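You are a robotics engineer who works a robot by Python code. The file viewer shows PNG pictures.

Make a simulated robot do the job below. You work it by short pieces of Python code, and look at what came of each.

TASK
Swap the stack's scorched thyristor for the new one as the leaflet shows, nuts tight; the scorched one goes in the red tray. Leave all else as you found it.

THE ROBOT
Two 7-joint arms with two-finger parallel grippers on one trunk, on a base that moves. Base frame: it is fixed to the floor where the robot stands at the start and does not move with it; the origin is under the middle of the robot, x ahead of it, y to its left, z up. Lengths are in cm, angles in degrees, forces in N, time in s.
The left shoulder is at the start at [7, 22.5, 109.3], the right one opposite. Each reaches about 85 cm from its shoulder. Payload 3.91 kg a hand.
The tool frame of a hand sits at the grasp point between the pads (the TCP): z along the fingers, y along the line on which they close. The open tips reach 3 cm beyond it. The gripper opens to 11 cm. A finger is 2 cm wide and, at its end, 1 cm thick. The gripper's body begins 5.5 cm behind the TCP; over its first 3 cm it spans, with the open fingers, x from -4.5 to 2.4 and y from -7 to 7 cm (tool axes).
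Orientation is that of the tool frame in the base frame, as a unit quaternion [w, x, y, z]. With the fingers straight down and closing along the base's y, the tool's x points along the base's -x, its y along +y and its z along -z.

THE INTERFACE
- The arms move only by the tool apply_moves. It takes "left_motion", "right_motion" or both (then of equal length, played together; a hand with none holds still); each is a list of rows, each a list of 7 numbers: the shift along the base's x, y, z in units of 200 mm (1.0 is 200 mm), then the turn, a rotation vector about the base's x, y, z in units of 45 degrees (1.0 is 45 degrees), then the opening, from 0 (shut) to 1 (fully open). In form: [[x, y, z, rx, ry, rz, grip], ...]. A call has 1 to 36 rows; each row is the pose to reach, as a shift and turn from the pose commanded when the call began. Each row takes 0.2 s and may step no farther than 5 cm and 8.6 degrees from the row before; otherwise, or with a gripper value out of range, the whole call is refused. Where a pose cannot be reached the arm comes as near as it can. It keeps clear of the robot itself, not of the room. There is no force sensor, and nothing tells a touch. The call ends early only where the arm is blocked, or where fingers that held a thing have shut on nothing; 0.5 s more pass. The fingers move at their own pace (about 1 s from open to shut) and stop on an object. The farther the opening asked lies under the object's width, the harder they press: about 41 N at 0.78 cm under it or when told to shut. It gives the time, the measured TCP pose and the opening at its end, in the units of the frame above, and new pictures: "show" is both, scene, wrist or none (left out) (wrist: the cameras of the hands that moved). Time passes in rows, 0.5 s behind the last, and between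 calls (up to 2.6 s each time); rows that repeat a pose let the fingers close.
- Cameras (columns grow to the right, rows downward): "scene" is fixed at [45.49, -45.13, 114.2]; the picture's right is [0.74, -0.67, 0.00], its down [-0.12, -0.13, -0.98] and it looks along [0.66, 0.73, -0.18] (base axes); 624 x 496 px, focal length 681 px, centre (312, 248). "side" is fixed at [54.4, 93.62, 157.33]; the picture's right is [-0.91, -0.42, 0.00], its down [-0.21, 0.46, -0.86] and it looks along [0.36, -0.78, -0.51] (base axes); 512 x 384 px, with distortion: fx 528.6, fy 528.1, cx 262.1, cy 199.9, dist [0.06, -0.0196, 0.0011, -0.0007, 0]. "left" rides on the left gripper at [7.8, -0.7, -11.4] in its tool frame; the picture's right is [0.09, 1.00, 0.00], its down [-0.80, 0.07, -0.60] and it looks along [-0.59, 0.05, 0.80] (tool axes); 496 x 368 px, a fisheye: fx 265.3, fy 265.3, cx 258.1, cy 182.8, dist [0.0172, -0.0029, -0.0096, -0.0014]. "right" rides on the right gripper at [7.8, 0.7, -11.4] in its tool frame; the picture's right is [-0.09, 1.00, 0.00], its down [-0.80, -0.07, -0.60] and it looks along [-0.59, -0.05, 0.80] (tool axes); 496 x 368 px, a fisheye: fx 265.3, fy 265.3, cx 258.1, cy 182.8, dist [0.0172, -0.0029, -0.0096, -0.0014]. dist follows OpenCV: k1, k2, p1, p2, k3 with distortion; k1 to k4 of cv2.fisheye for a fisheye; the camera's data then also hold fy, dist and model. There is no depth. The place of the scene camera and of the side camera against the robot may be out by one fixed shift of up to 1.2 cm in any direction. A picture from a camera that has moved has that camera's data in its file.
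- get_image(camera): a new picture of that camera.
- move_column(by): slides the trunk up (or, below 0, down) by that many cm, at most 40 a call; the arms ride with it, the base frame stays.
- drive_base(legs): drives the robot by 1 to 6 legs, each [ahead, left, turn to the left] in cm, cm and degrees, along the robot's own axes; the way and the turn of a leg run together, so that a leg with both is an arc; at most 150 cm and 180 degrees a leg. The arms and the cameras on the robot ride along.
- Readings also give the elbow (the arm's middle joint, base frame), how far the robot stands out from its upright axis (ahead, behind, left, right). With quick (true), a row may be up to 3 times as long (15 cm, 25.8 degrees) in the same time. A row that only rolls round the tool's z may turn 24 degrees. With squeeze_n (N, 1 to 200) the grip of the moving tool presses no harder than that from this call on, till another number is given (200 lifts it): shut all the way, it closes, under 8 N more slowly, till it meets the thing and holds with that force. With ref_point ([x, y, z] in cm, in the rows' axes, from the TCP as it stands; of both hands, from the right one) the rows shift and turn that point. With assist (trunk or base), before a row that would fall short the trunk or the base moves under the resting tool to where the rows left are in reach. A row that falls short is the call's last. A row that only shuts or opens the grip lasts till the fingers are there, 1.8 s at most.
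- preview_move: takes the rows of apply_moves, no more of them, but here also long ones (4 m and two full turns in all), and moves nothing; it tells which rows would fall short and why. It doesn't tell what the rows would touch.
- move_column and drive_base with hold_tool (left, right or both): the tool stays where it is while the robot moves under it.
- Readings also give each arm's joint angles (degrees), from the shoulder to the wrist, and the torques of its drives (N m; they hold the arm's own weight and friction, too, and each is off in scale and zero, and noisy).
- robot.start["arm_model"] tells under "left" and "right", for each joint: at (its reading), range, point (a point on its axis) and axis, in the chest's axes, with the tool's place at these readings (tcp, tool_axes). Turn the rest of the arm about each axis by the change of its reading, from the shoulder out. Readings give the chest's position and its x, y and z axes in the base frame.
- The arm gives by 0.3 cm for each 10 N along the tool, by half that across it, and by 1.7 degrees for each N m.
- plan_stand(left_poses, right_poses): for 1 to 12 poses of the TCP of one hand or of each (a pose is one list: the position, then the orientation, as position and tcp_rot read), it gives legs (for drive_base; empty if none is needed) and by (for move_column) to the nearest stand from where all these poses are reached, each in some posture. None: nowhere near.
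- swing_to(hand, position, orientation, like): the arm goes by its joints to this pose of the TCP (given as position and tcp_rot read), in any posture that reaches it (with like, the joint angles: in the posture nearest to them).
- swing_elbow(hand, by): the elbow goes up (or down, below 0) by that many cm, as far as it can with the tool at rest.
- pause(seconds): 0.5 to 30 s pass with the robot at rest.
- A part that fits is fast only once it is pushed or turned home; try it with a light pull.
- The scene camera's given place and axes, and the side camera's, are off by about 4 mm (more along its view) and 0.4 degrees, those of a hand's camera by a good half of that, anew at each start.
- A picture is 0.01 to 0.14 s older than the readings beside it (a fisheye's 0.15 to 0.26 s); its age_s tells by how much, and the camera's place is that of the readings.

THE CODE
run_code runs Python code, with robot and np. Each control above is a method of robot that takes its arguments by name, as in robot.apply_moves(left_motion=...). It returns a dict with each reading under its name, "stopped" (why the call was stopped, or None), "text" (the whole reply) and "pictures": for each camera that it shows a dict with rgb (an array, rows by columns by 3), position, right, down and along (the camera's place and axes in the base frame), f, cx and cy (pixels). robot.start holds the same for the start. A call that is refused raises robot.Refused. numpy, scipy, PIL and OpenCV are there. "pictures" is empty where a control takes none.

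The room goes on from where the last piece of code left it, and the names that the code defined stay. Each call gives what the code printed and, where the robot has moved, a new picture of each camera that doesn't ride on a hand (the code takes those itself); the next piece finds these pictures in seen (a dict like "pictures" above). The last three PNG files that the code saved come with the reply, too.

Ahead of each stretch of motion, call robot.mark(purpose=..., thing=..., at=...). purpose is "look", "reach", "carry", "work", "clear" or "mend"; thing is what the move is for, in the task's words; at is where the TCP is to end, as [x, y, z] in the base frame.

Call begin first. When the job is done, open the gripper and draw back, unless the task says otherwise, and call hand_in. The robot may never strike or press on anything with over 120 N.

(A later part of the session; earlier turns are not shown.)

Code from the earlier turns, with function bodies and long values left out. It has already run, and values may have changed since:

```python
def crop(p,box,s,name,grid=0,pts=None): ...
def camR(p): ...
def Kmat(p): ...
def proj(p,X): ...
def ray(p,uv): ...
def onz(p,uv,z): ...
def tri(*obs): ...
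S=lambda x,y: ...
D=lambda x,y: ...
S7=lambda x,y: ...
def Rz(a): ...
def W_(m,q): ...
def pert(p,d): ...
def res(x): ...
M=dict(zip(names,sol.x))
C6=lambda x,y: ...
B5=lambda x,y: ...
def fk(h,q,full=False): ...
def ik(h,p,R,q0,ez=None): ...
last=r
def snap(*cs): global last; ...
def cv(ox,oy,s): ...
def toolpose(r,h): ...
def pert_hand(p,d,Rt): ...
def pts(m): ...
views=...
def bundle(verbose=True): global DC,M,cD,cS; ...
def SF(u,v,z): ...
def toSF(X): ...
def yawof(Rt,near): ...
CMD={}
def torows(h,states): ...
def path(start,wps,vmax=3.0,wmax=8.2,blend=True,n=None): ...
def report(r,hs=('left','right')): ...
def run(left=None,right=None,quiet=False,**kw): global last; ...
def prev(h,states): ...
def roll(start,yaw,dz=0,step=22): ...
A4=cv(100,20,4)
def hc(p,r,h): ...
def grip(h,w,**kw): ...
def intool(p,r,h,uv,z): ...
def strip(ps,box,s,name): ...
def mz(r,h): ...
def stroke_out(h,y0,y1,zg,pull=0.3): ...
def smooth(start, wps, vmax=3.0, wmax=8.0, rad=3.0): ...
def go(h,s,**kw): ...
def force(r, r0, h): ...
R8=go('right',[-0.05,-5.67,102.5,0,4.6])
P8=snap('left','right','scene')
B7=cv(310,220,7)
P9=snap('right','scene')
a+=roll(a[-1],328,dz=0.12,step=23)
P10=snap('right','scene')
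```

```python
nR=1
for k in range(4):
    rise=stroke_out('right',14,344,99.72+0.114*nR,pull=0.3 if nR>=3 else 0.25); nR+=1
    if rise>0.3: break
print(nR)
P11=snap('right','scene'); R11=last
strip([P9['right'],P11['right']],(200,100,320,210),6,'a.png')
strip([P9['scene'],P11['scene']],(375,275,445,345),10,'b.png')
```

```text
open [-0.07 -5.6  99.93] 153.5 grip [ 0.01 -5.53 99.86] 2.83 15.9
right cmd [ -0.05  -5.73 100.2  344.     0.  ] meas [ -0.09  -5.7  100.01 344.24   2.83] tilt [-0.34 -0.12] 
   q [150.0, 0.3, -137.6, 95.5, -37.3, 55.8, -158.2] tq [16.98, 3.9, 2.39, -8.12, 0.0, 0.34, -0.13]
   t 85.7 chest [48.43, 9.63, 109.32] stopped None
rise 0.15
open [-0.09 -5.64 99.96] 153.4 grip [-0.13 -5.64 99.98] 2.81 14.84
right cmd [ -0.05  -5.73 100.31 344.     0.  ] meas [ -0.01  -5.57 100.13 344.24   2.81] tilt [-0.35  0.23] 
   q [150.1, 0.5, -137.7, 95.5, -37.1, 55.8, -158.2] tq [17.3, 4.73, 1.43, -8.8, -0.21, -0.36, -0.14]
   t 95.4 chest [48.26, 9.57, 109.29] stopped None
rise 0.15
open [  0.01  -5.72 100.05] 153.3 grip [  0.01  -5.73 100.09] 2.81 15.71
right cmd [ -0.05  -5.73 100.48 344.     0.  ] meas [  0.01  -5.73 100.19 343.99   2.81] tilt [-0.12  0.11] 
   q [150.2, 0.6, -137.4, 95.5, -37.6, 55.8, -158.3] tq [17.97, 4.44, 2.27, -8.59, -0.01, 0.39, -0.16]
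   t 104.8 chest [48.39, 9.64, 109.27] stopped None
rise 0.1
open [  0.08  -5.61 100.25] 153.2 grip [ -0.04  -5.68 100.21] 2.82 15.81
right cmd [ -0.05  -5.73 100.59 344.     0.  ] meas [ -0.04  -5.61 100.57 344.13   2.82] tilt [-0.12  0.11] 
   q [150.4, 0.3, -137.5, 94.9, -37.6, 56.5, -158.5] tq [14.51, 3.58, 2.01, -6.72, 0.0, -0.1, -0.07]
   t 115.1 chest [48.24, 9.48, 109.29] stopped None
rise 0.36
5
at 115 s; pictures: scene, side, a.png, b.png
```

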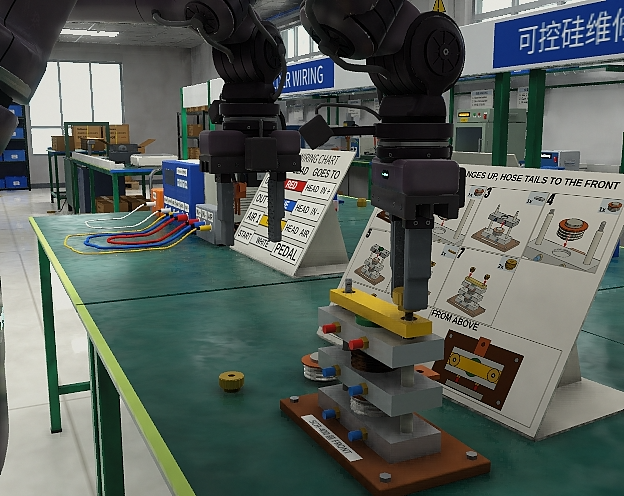

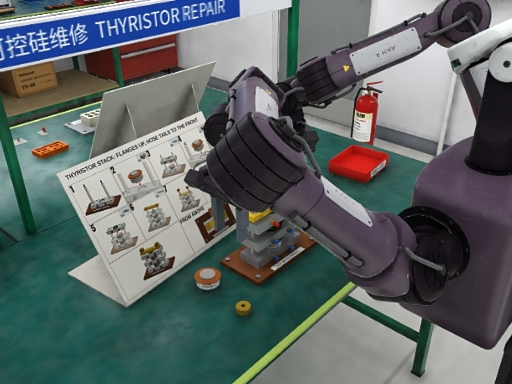

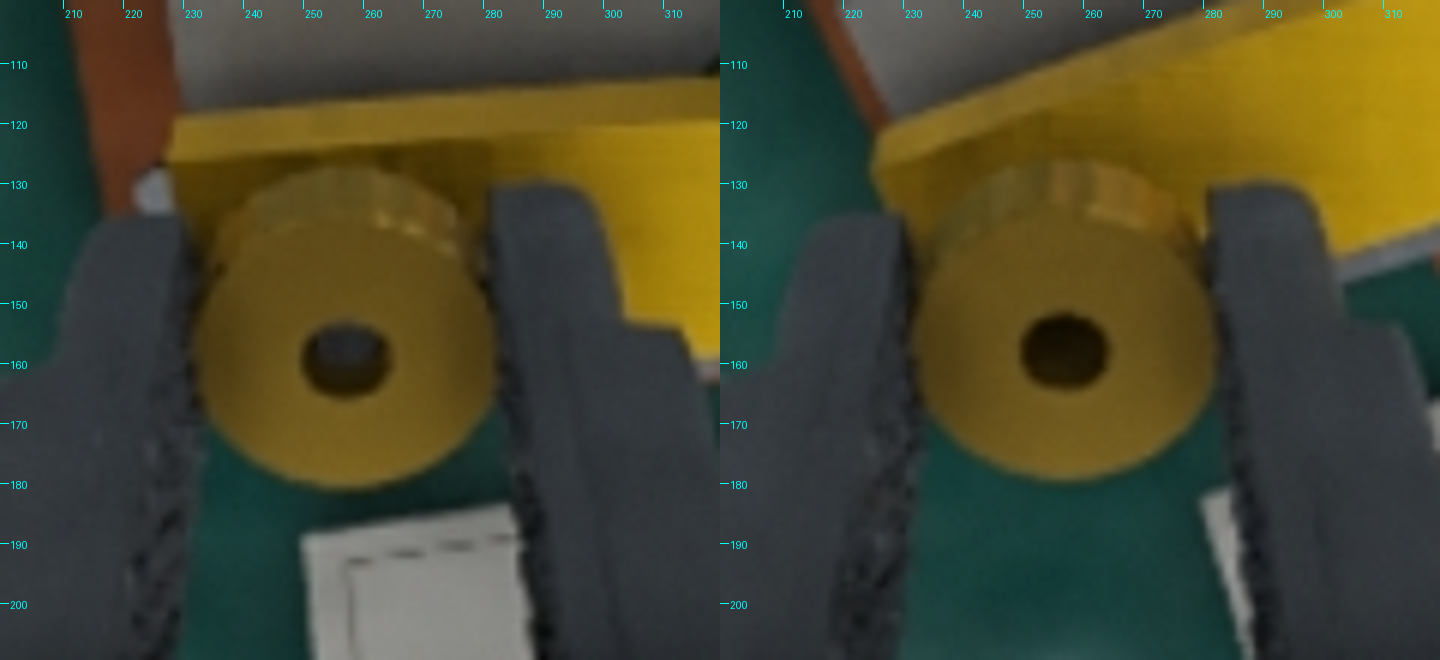

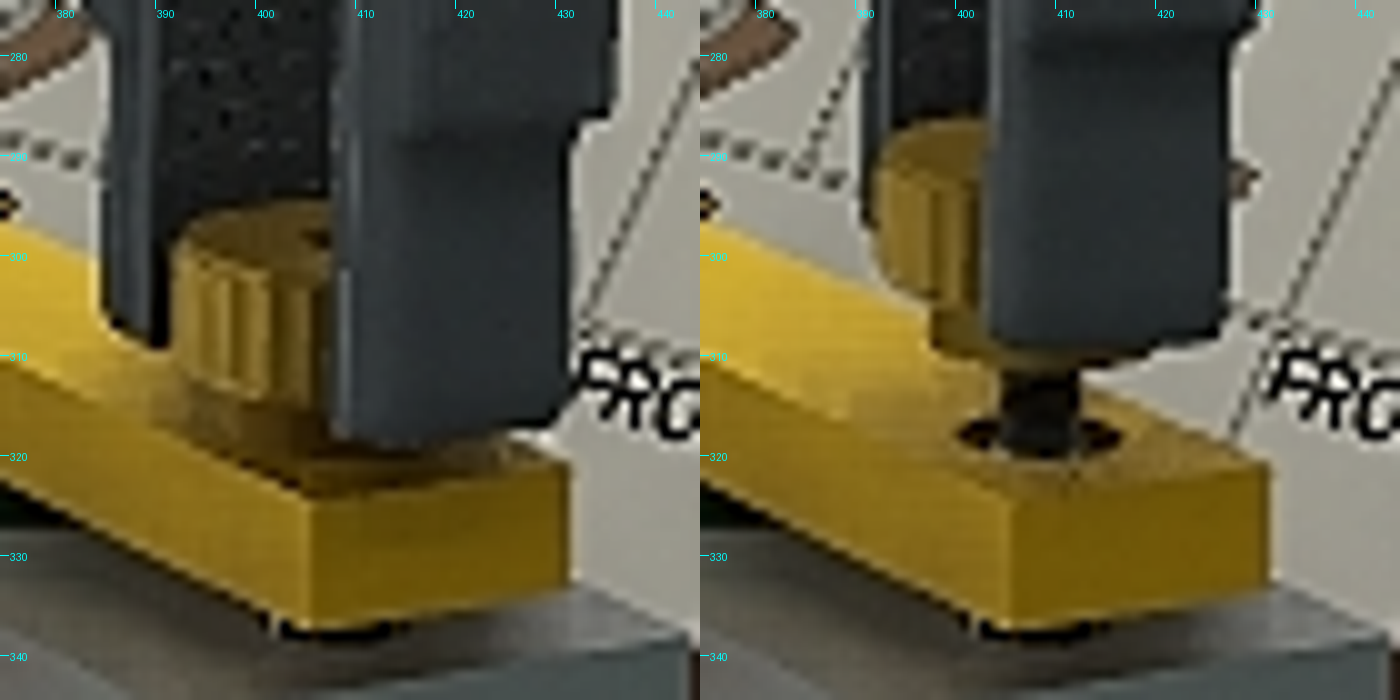

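```python
robot.mark(purpose='carry',thing='right nut',at=list(SF(-9,-18,85.4)))
a=smooth(CMD['right'],[[-0.05,-5.73,104.5,344,0],[-9,-18,103,320,0],[-9,-18,86.0,315,0]],rad=2.5)
a+=[np.array([-9,-18,85.6,315,0]),np.array([-9,-18,85.35,315,0])]
prev('right',a)
R12=run(right=a)
P12=snap('right','scene')
crop(P12['right'],(100,20,440,230),3,'c.png',10)
```

```text
every row is in reach
right cmd [ -9.   -18.    85.35 315.     0.  ] meas [ -9.   -17.77  85.61 314.91   2.82] tilt [-0.22  0.06] 
   q [128.6, 33.5, -127.6, 124.6, -60.7, 18.3, -139.9] tq [11.75, -1.95, 4.36, -2.73, 0.08, -0.32, -0.14]
   t 118.6 chest [48.13, 9.54, 109.11] stopped None
at 119 s; pictures: scene, side, c.png
```

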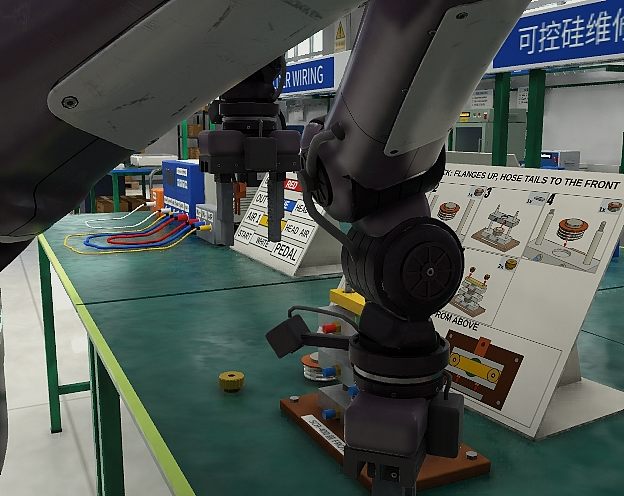

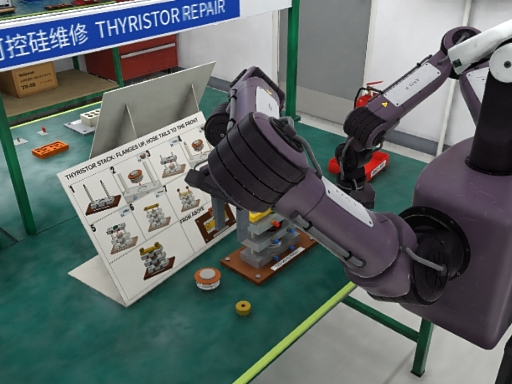

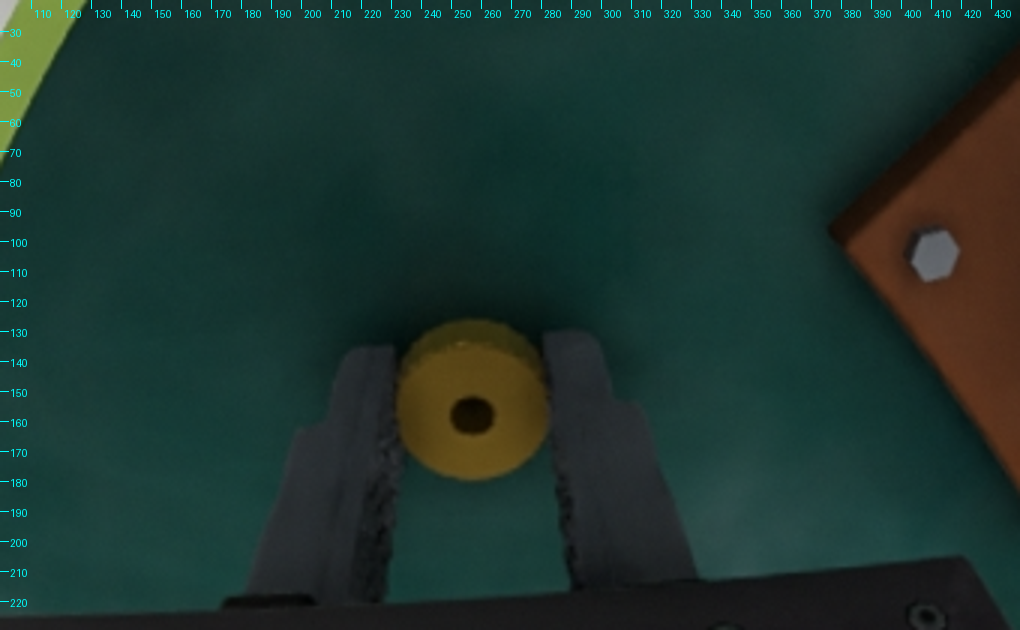

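```python
robot.mark(purpose='clear',thing='right nut',at=list(SF(-6,-22,106)))
RnutR=grip('right',4.6); PnutR=snap('right')
run(right=smooth(CMD['right'],[[-9,-18,89,315,4.6],[-6,-22,106,270,8.0]],rad=1.5))
robot.mark(purpose='reach',thing='yellow clamp bar',at=list(SF(0,0.05,98)))
R13=go('left',[0.03,0.03,101.8,-90,4.8])
P13=snap('left','right','scene')
crop(P13['left'],(100,0,440,230),4,'a.png',10)
crop(P13['scene'],(310,240,470,370),7,'b.png',10)
strip([P12['right'],PnutR['right']],(200,100,320,210),4,'c.png')
```

```text
right cmd [ -9.   -18.    85.35 315.     4.6 ] meas [ -9.05 -17.94  85.44 314.91   4.6 ] tilt [-0.25 -0.06] 
   q [128.4, 33.5, -127.8, 124.5, -60.6, 18.1, -140.0] tq [13.64, -1.73, 4.93, -2.14, 0.05, -0.03, -0.11]
   t 119.7 chest [48.17, 9.54, 109.11] stopped None
right cmd [ -6. -22. 106. 270.   8.] meas [ -6.14 -21.83 105.95 269.77   7.87] tilt [-0.09  0.07] 
   q [154.8, 33.6, -127.0, 110.3, -78.6, 48.9, -115.9] tq [10.91, -3.86, 4.44, -5.74, 0.12, -0.12, -0.04]
   t 122.6 chest [48.21, 9.48, 109.26] stopped None
left cmd [  0.03   0.03 101.8  -90.     4.8 ] meas [  0.11   0.12 101.81 -90.07   4.86] tilt [-0.16 -0.02] 
   q [138.7, 11.8, -120.2, 91.7, -71.2, 46.8, 74.8] tq [15.73, 2.73, 5.14, -5.41, 0.01, 0.12, -0.13]
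   t 125.4 chest [48.17, 9.36, 109.23] stopped None
at 125 s; pictures: scene, side, a.png, b.png, c.png
```

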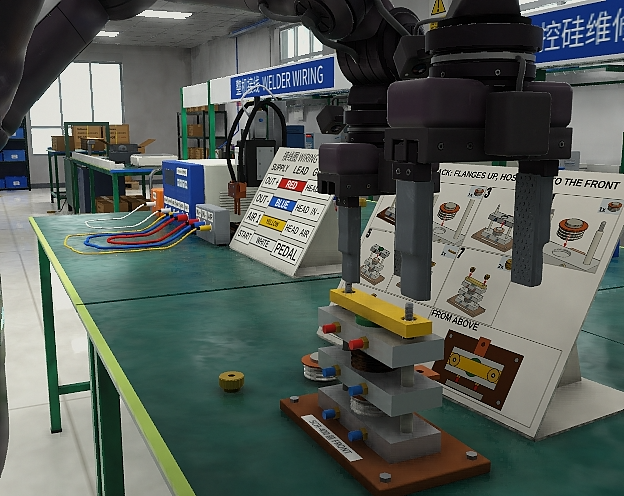

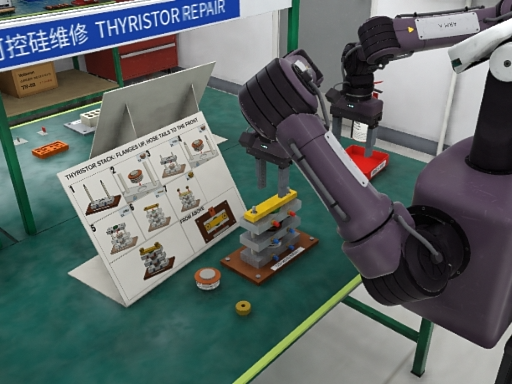

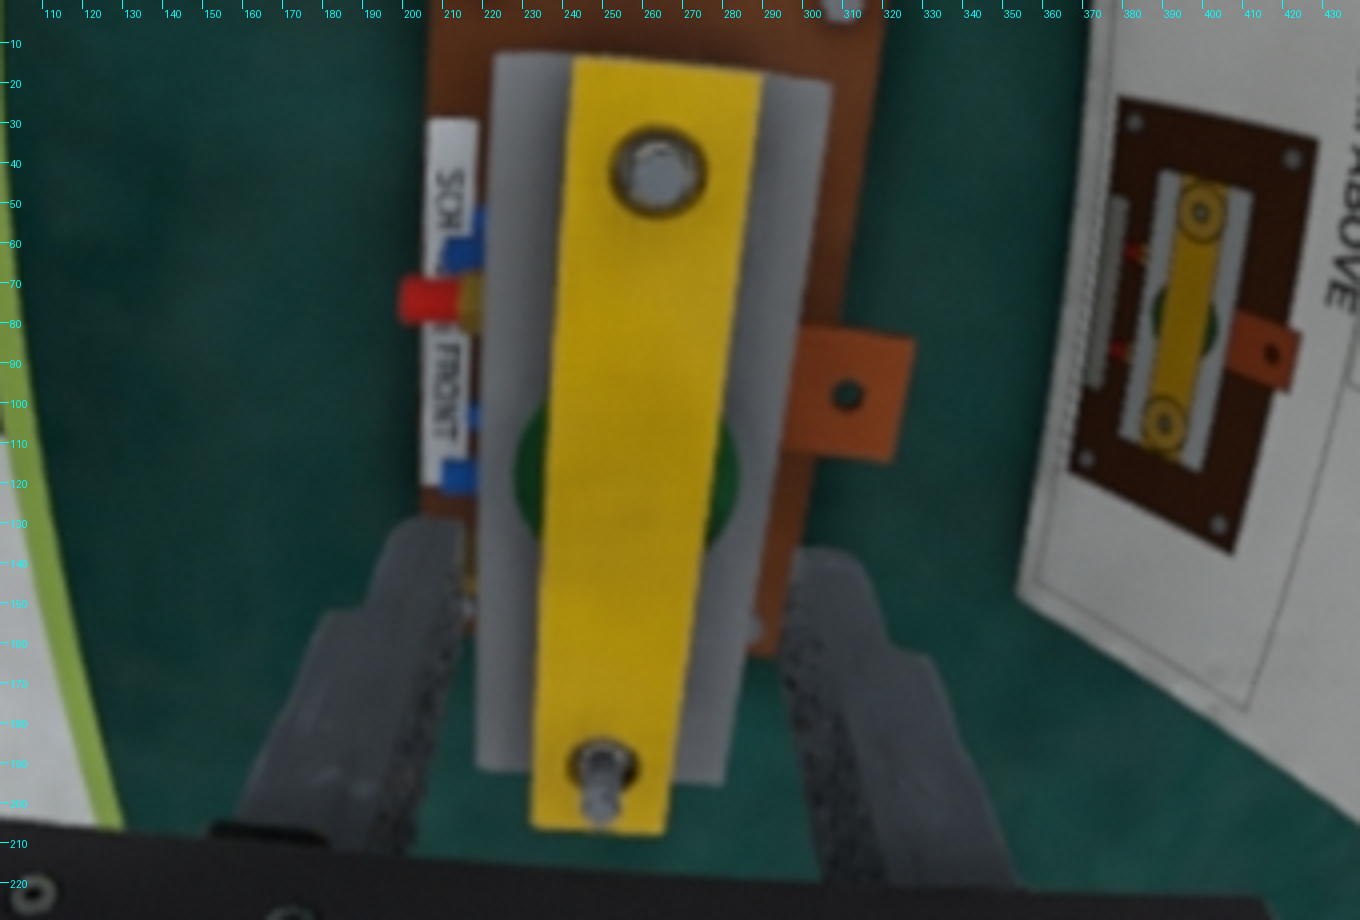

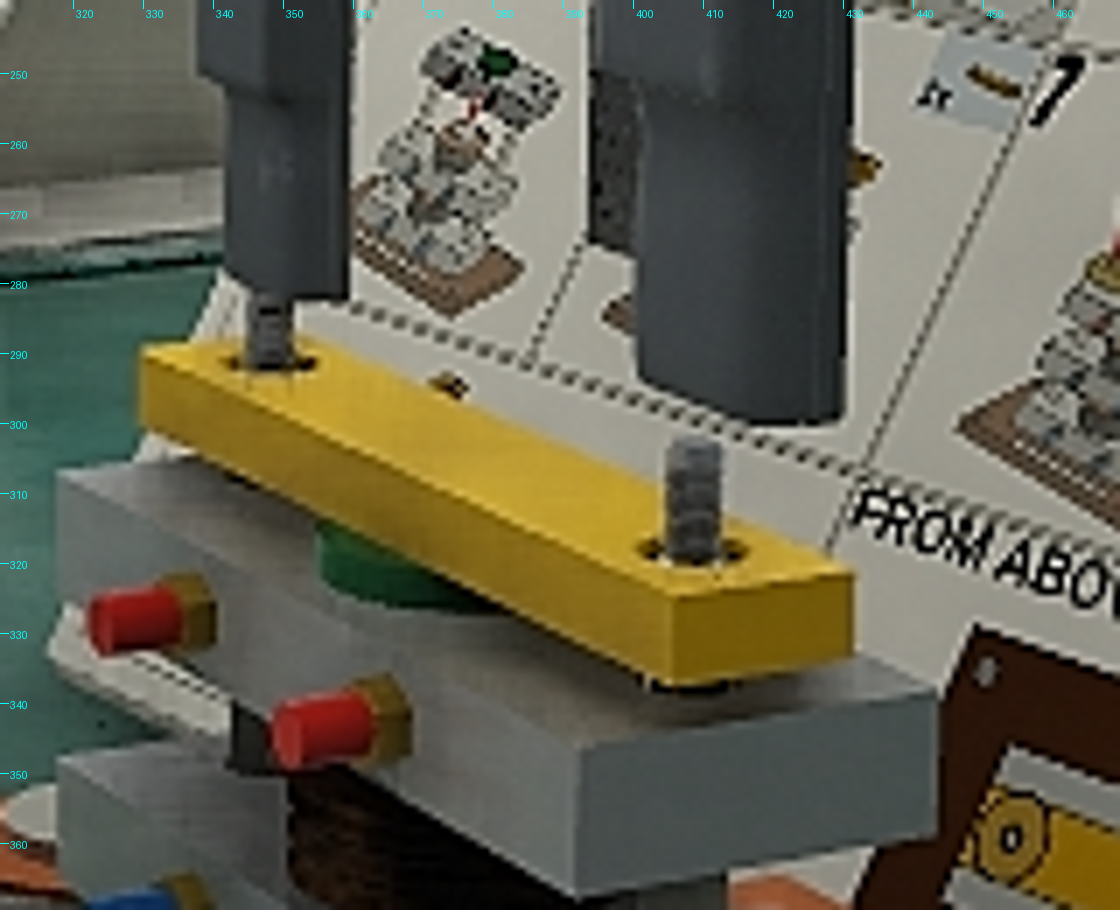

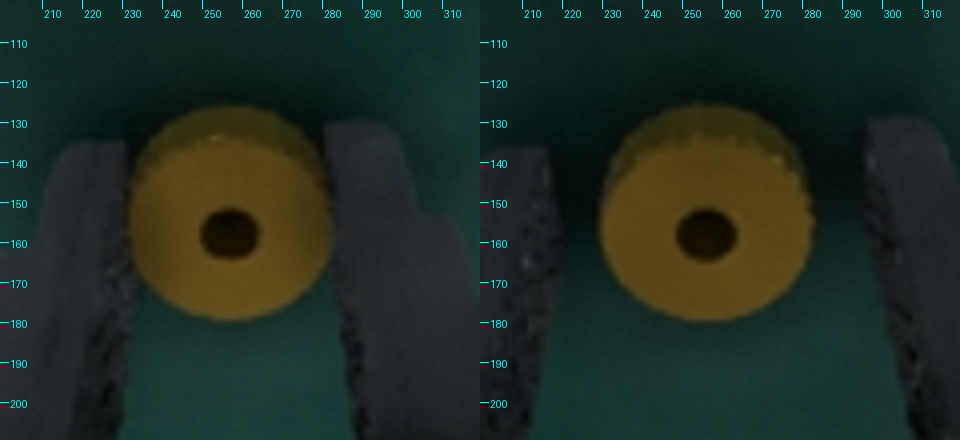

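```python
A40=cv(100,0,4)
views.append(('left',P13['left'],R13,{'barFLt':A40(573,57),'barBLt':A40(763,72),'barFRt':A40(530,828),'barBRt':A40(665,834),'topFLt':A40(495,53),'topBLt':A40(833,83),'topFRt':A40(476,770),'topBRt':A40(723,784)},[]))
bundle()
print(intool(P13['left'],R13,'left',A40(658,173),96.26),intool(P13['left'],R13,'left',A40(602,767),96.26))
go('left',[0.0,0.0,98.25,-90,4.4])
R14=grip('left',0,squeeze_n=45); P14=snap('left','scene')
crop(P14['left'],(100,0,440,230),4,'a.png',10)
crop(P14['scene'],(310,240,470,370),7,'b.png',10)
```

```text
scene 0.27777639664096676 [ 1.5  0.2  0.8  0.5 -0.1 -0.2  1.8 -0.1  0.8 -0.2  0.8  0.1]
side 0.24490895302967788 []
left 0.3291347661702232 [-0.9  1.4 -1.2  0.7 -2.2  0.  -2.4  3.5]
right 0.3330935654876236 [ 1.2 -1.   1.  -1.1 -0.9 -0.9 -1.2 -1.3]
left 0.2514199386812022 [ 2.9 -1.5  1.3 -2.5  0.6 -1.2]
scene  [-0.4  0.4  0.5  0.9 -0.2  0.2 -1.1 -0.4 -2.1 -0.8]
right 0.30588890812007025 [-0.1  0.6  0.1  2.7 -2.7  1.4]
scene  [ 1.  -0.4  0.9 -0.6 -0.2 -0.6]
left 0.31475675422517635 []
{'x': 94.99, 'y': 0.0, 'yaw': -16.65, 'zp': 83.16, 'hs': 5.81, 'L': 7.53, 'W': 2.8, 't': 2.01, 'pitch': 4.63, 'bL': 7.54, 'bW': 1.41, 'zb1': 96.24, 'zb0': 95.04, 'zn': 98.11, 'pL': 10.98, 'pW': 5.97, 'pt': 1.08, 'bx': 4.72, 'by': 9.74, 'bz': 0.43, 'fw': 0.93, 'tz': 2.85}
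{'scene': array([ 0.17,  0.47, -0.63,  0.24, -0.03, -0.46]), 'side': array([-0.22,  0.16, -0.4 , -0.17,  0.17,  0.05]), 'left': array([-0.01,  0.05,  0.05, -0.08, -0.02,  0.05]), 'right': array([-0.18, -0.03,  0.25, -0.21,  0.06, -0.13])} [-0.02  0.28 -0.46]
sd [0.03 0.03 0.09 0.12]
[ 5.9  -0.12  5.55] [-5.62 -0.12  5.55]
left cmd [  0.     0.    98.25 -90.     4.4 ] meas [ -0.09  -0.03  98.25 -90.07   4.55] tilt [-0.25  0.04] 
   q [134.6, 13.1, -119.9, 94.4, -68.9, 41.7, 77.6] tq [16.04, 2.65, 6.13, -4.55, 0.06, 0.02, -0.04]
   t 126.7 chest [48.18, 9.36, 109.23] stopped None
left cmd [  0.     0.    98.25 -90.     0.  ] meas [ -0.12  -0.04  98.24 -90.07   2.77] tilt [-0.09  0.07] 
   q [134.6, 13.2, -119.7, 94.7, -68.9, 41.5, 77.9] tq [15.71, 2.7, 6.27, -4.18, -0.03, 0.3, -0.05]
   t 127.8 chest [48.22, 9.34, 109.23] stopped None
at 128 s; pictures: scene, side, a.png, b.png
```

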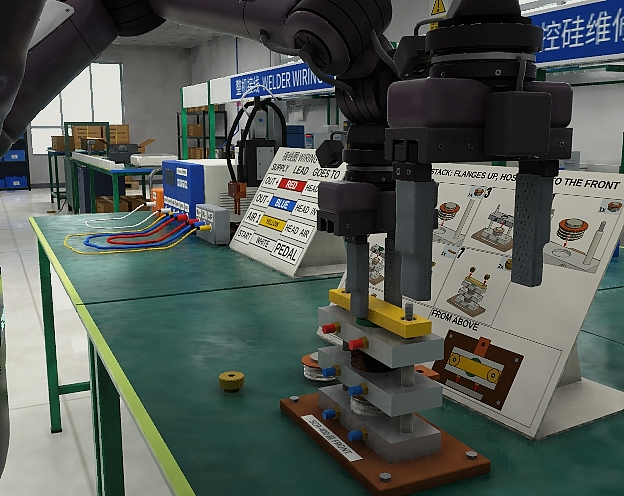

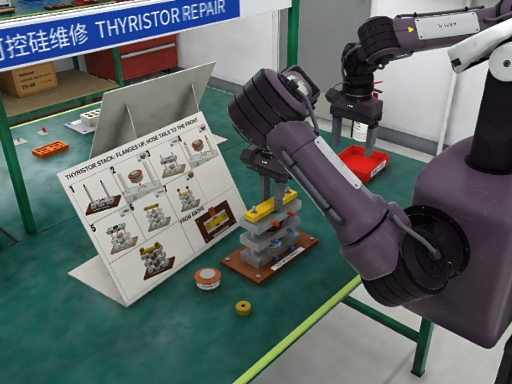

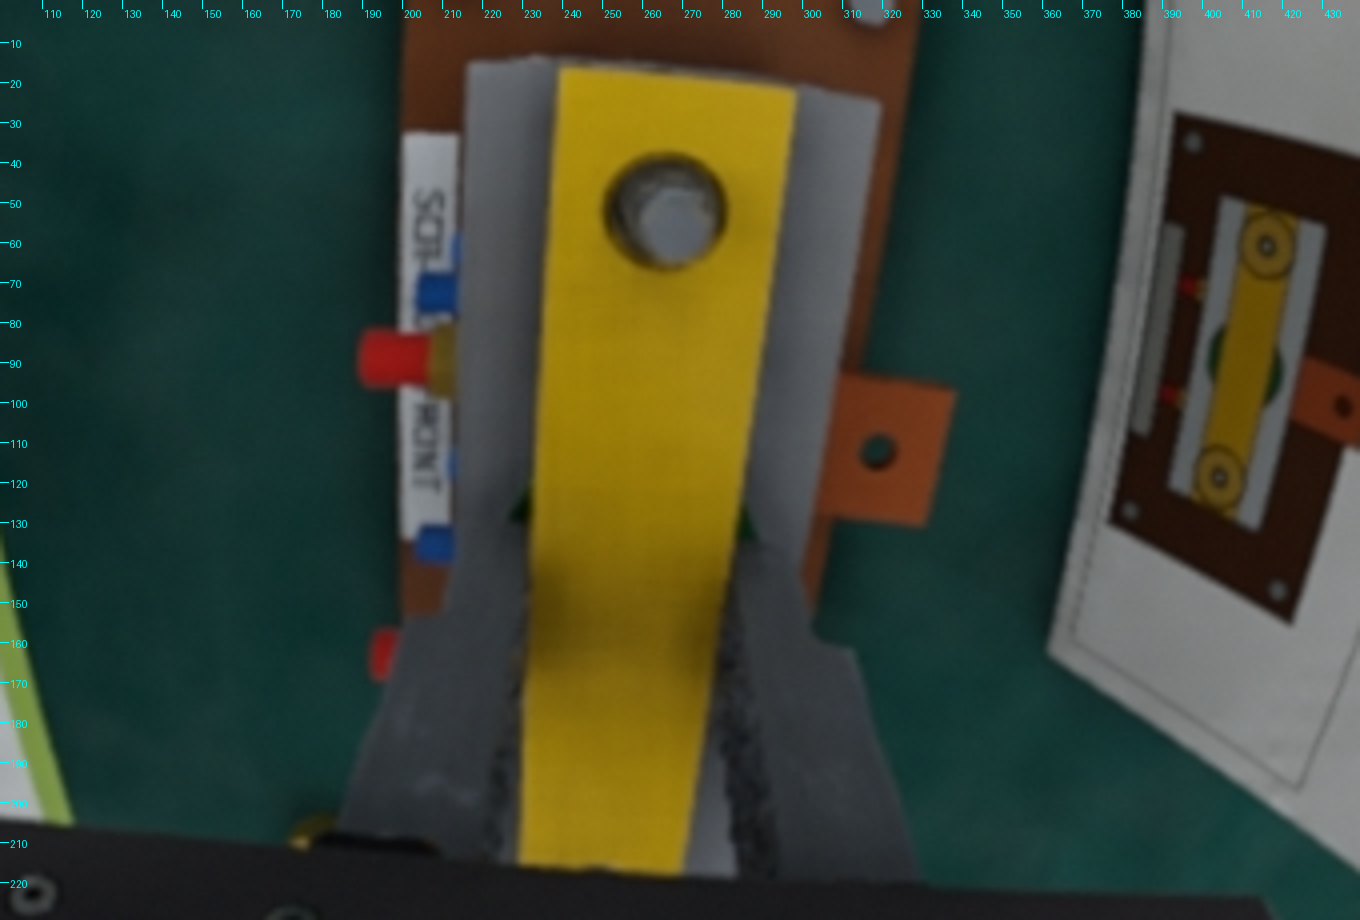

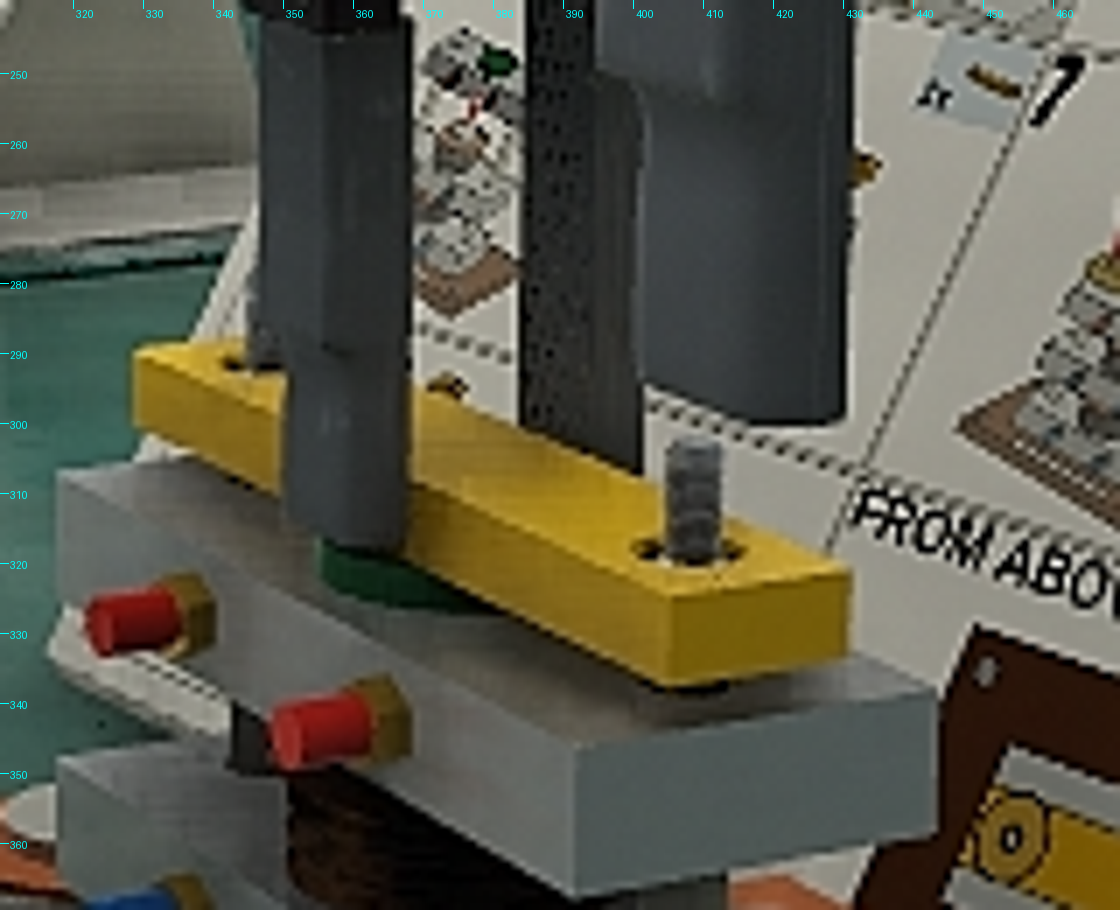

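```python
robot.mark(purpose='carry',thing='yellow clamp bar',at=list(SF(-5,33,85.1)))
R15=go('left',[0.06,0.0,102.8,-90,0],vmax=1.2); P15=snap('left','scene')
print(force(R15,R13,'left'))
crop(P15['left'],(100,0,440,230),4,'a.png',10)
crop(P15['scene'],(310,230,470,370),7,'b.png',10)
a=smooth(CMD['left'],[[-5,33,102.8,-90,0],[-5,33,85.8,-90,0]],rad=7)+[np.array([-5,33,85.35,-90,0]),np.array([-5,33,85.08,-90,0])]
prev('left',a)
```

```text
left cmd [  0.06   0.   102.8  -90.     0.  ] meas [  0.15  -0.01 102.69 -89.98   2.77] tilt [-0.09  0.07] 
   q [139.9, 11.3, -120.4, 90.8, -71.7, 48.2, 74.1] tq [16.69, 2.97, 6.08, -5.94, 0.13, 0.04, -0.06]
   t 129.5 chest [48.2, 9.36, 109.28] stopped None
[-0.23  0.75 -2.49]
left hand would fall short: row 11, 12, 13, 14 (row 11: joint 3, 5 at its end (1 is at the shoulder); short by 0.7 cm and 0.0 degrees; another posture of the arm reaches the last pose; with assist the robot looks for a place from which the rows are in reach)
at 129 s; pictures: scene, side, a.png, b.png
```

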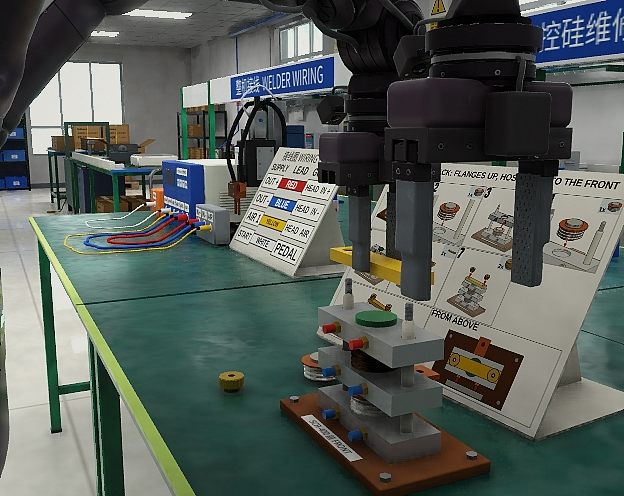

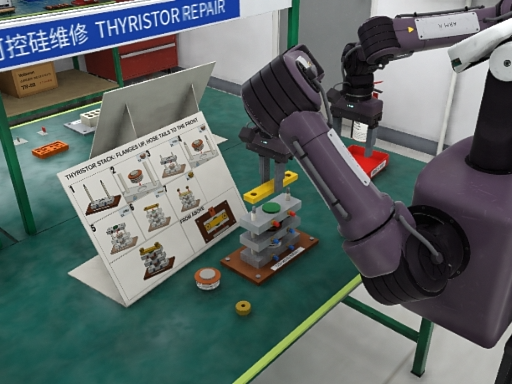

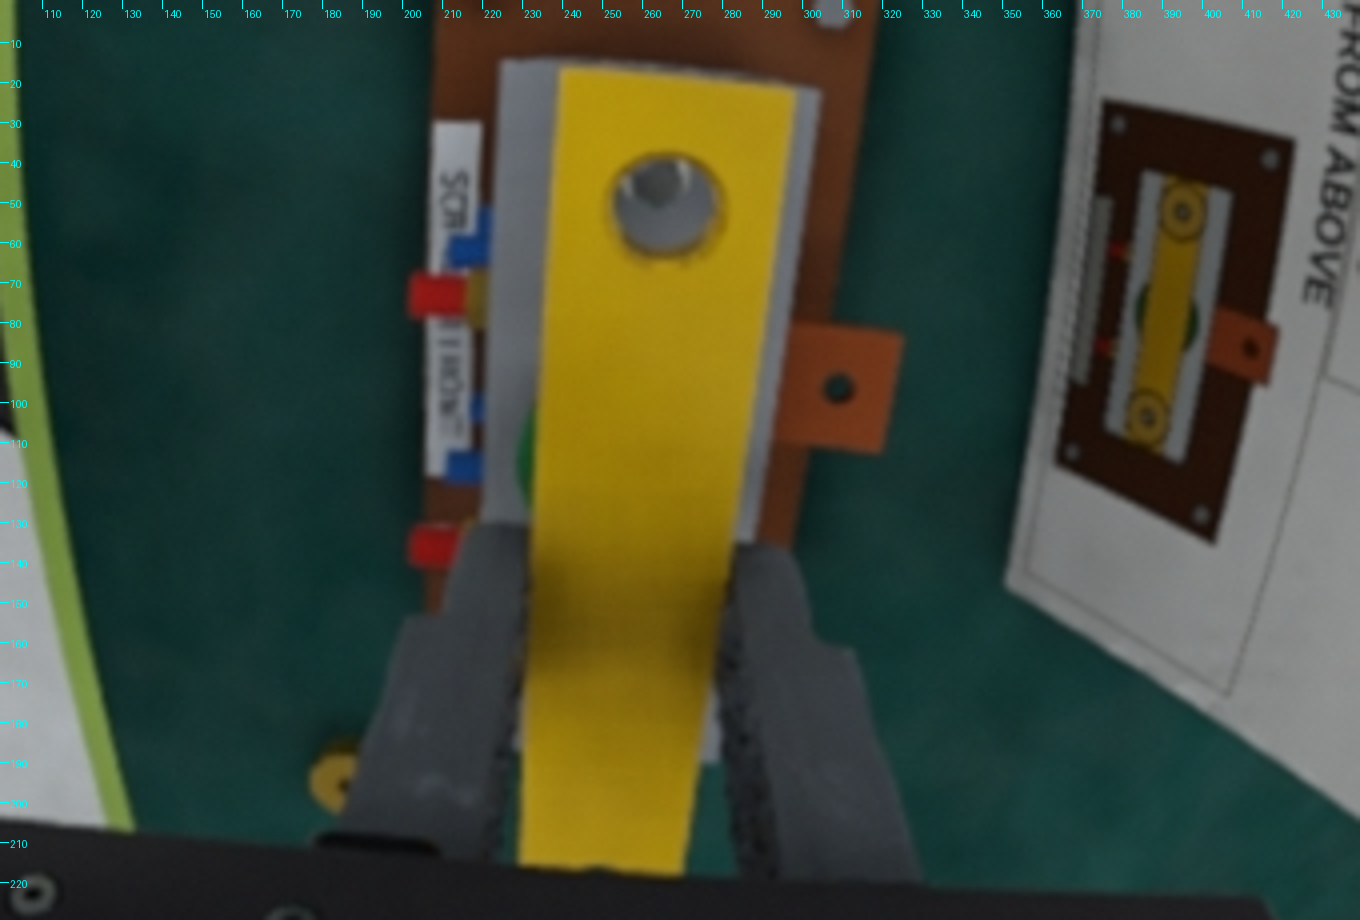

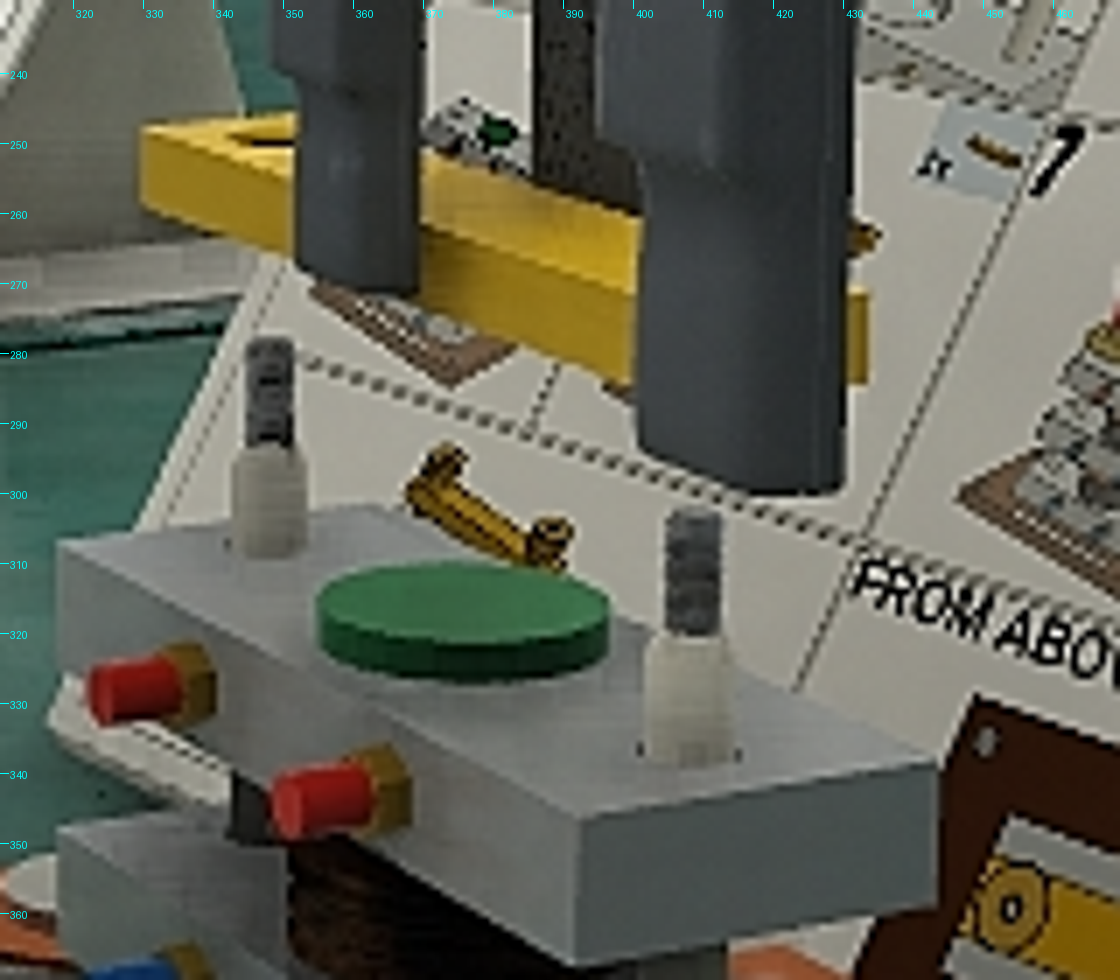

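```python
def ok(h,states):
    t=robot.preview_move(**{h+'_motion':torows(h,states)})['text']; print(len(states),t); return t.startswith('every row')
BAR=(-3,30.5)
a=smooth(CMD['left'],[[-1,17,102.3,-90,0],[*BAR,91,-90,0],[*BAR,85.8,-90,0]],rad=4)+[np.array([*BAR,85.35,-90,0]),np.array([*BAR,85.1,-90,0])]
if ok('left',a):
    R16=run(left=a); P16=snap('left','scene')
    crop(P16['left'],(100,0,440,230),3,'a.png',10)
    crop(P16['scene'],(180,290,340,410),6,'b.png',10)
```

```text
18 every row is in reach
left cmd [ -3.   30.5  85.1 -90.    0. ] meas [ -3.06  30.81  85.17 -90.07   2.77] tilt [-0.09  0.07] 
   q [132.0, 61.1, -138.9, 107.2, -74.2, 14.9, 39.9] tq [12.87, -5.87, 6.84, -1.64, 0.07, -0.03, -0.19]
   t 133.4 chest [48.12, 9.57, 109.19] stopped None
at 133 s; pictures: scene, side, a.png, b.png
```

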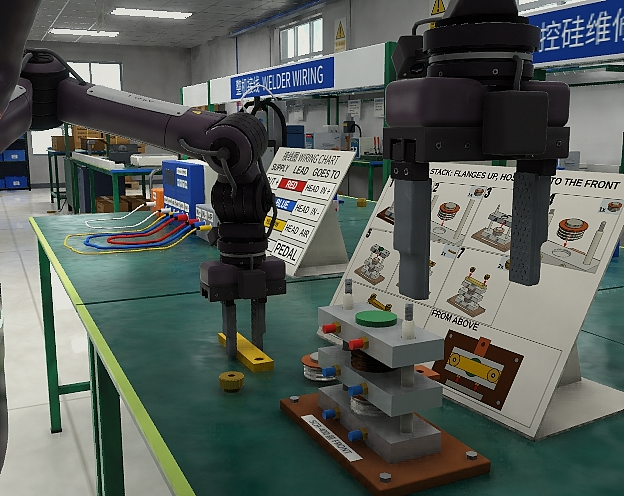

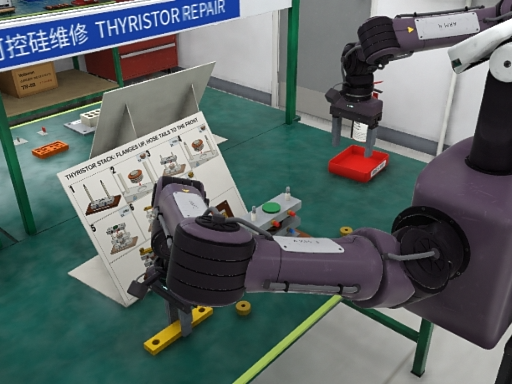

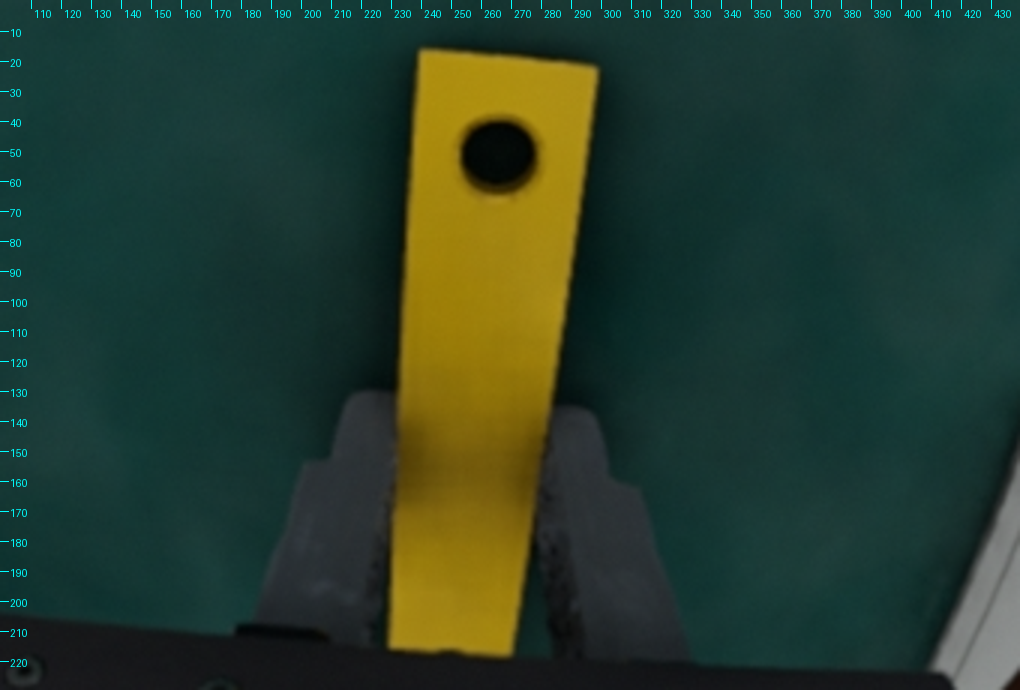

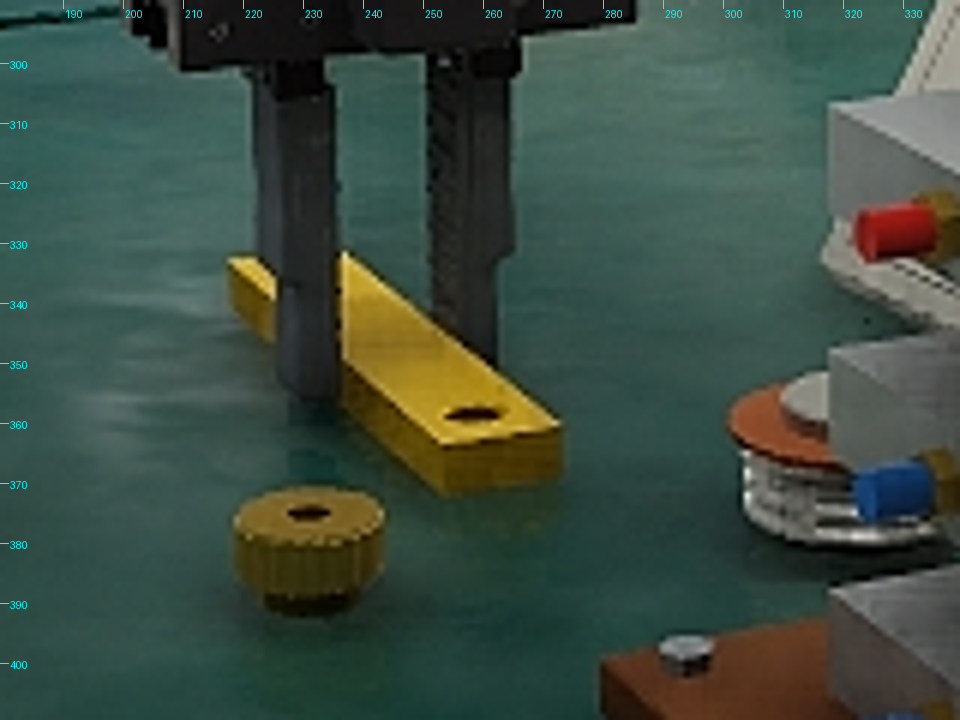

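```python
robot.mark(purpose='clear',thing='yellow clamp bar',at=list(SF(-1,26,92)))
Rbar=grip('left',4.6); Pbar=snap('left')
a=smooth(CMD['left'],[[*BAR,89,-90,4.6],[-1,26,92,-90,7.4]],rad=1.5)
run(left=a)
robot.mark(purpose='reach',thing='top cooler block',at=list(SF(0,0.05,95.6)))
a=smooth(CMD['right'],[[-0.05,0.03,104,270,7.6],[-0.05,0.03,99.5,270,7.6]],rad=2)
if ok('right',a):
    R17=run(right=a); P17=snap('right','scene','left')
    crop(P17['right'],(100,0,440,230),4,'a.png',10)
    crop(P17['scene'],(310,240,470,370),7,'b.png',10)
    strip([P16['left'],Pbar['left']],(180,0,340,230),3,'c.png')
```

```text
left cmd [ -3.   30.5  85.1 -90.    4.6] meas [ -3.09  30.6   84.89 -90.07   4.56] tilt [-0.07 -0.09] 
   q [131.6, 60.9, -138.8, 107.3, -73.9, 14.7, 40.2] tq [12.51, -7.28, 7.64, -1.6, 0.18, 0.13, -0.05]
   t 135.0 chest [48.15, 9.58, 109.18] stopped None
left cmd [ -1.   26.   92.  -90.    7.4] meas [ -0.95  25.99  92.07 -89.91   7.35] tilt [-0.12  0.23] 
   q [134.8, 52.1, -132.1, 105.1, -79.1, 23.5, 45.5] tq [13.4, -6.19, 7.35, -2.67, 0.22, 0.13, -0.04]
   t 136.5 chest [48.28, 9.47, 109.39] stopped None
11 every row is in reach
right cmd [ -0.05   0.03  99.5  270.     7.6 ] meas [ -0.07   0.07  99.56 269.77   7.55] tilt [-0.16 -0.02] 
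   q [133.5, -1.5, -117.0, 81.7, -69.2, 46.9, -98.5] tq [15.83, 3.91, 3.94, -5.35, 0.07, -0.09, -0.11]
   t 139.7 chest [48.19, 9.55, 109.41] stopped None
at 140 s; pictures: scene, side, a.png, b.png, c.png
```

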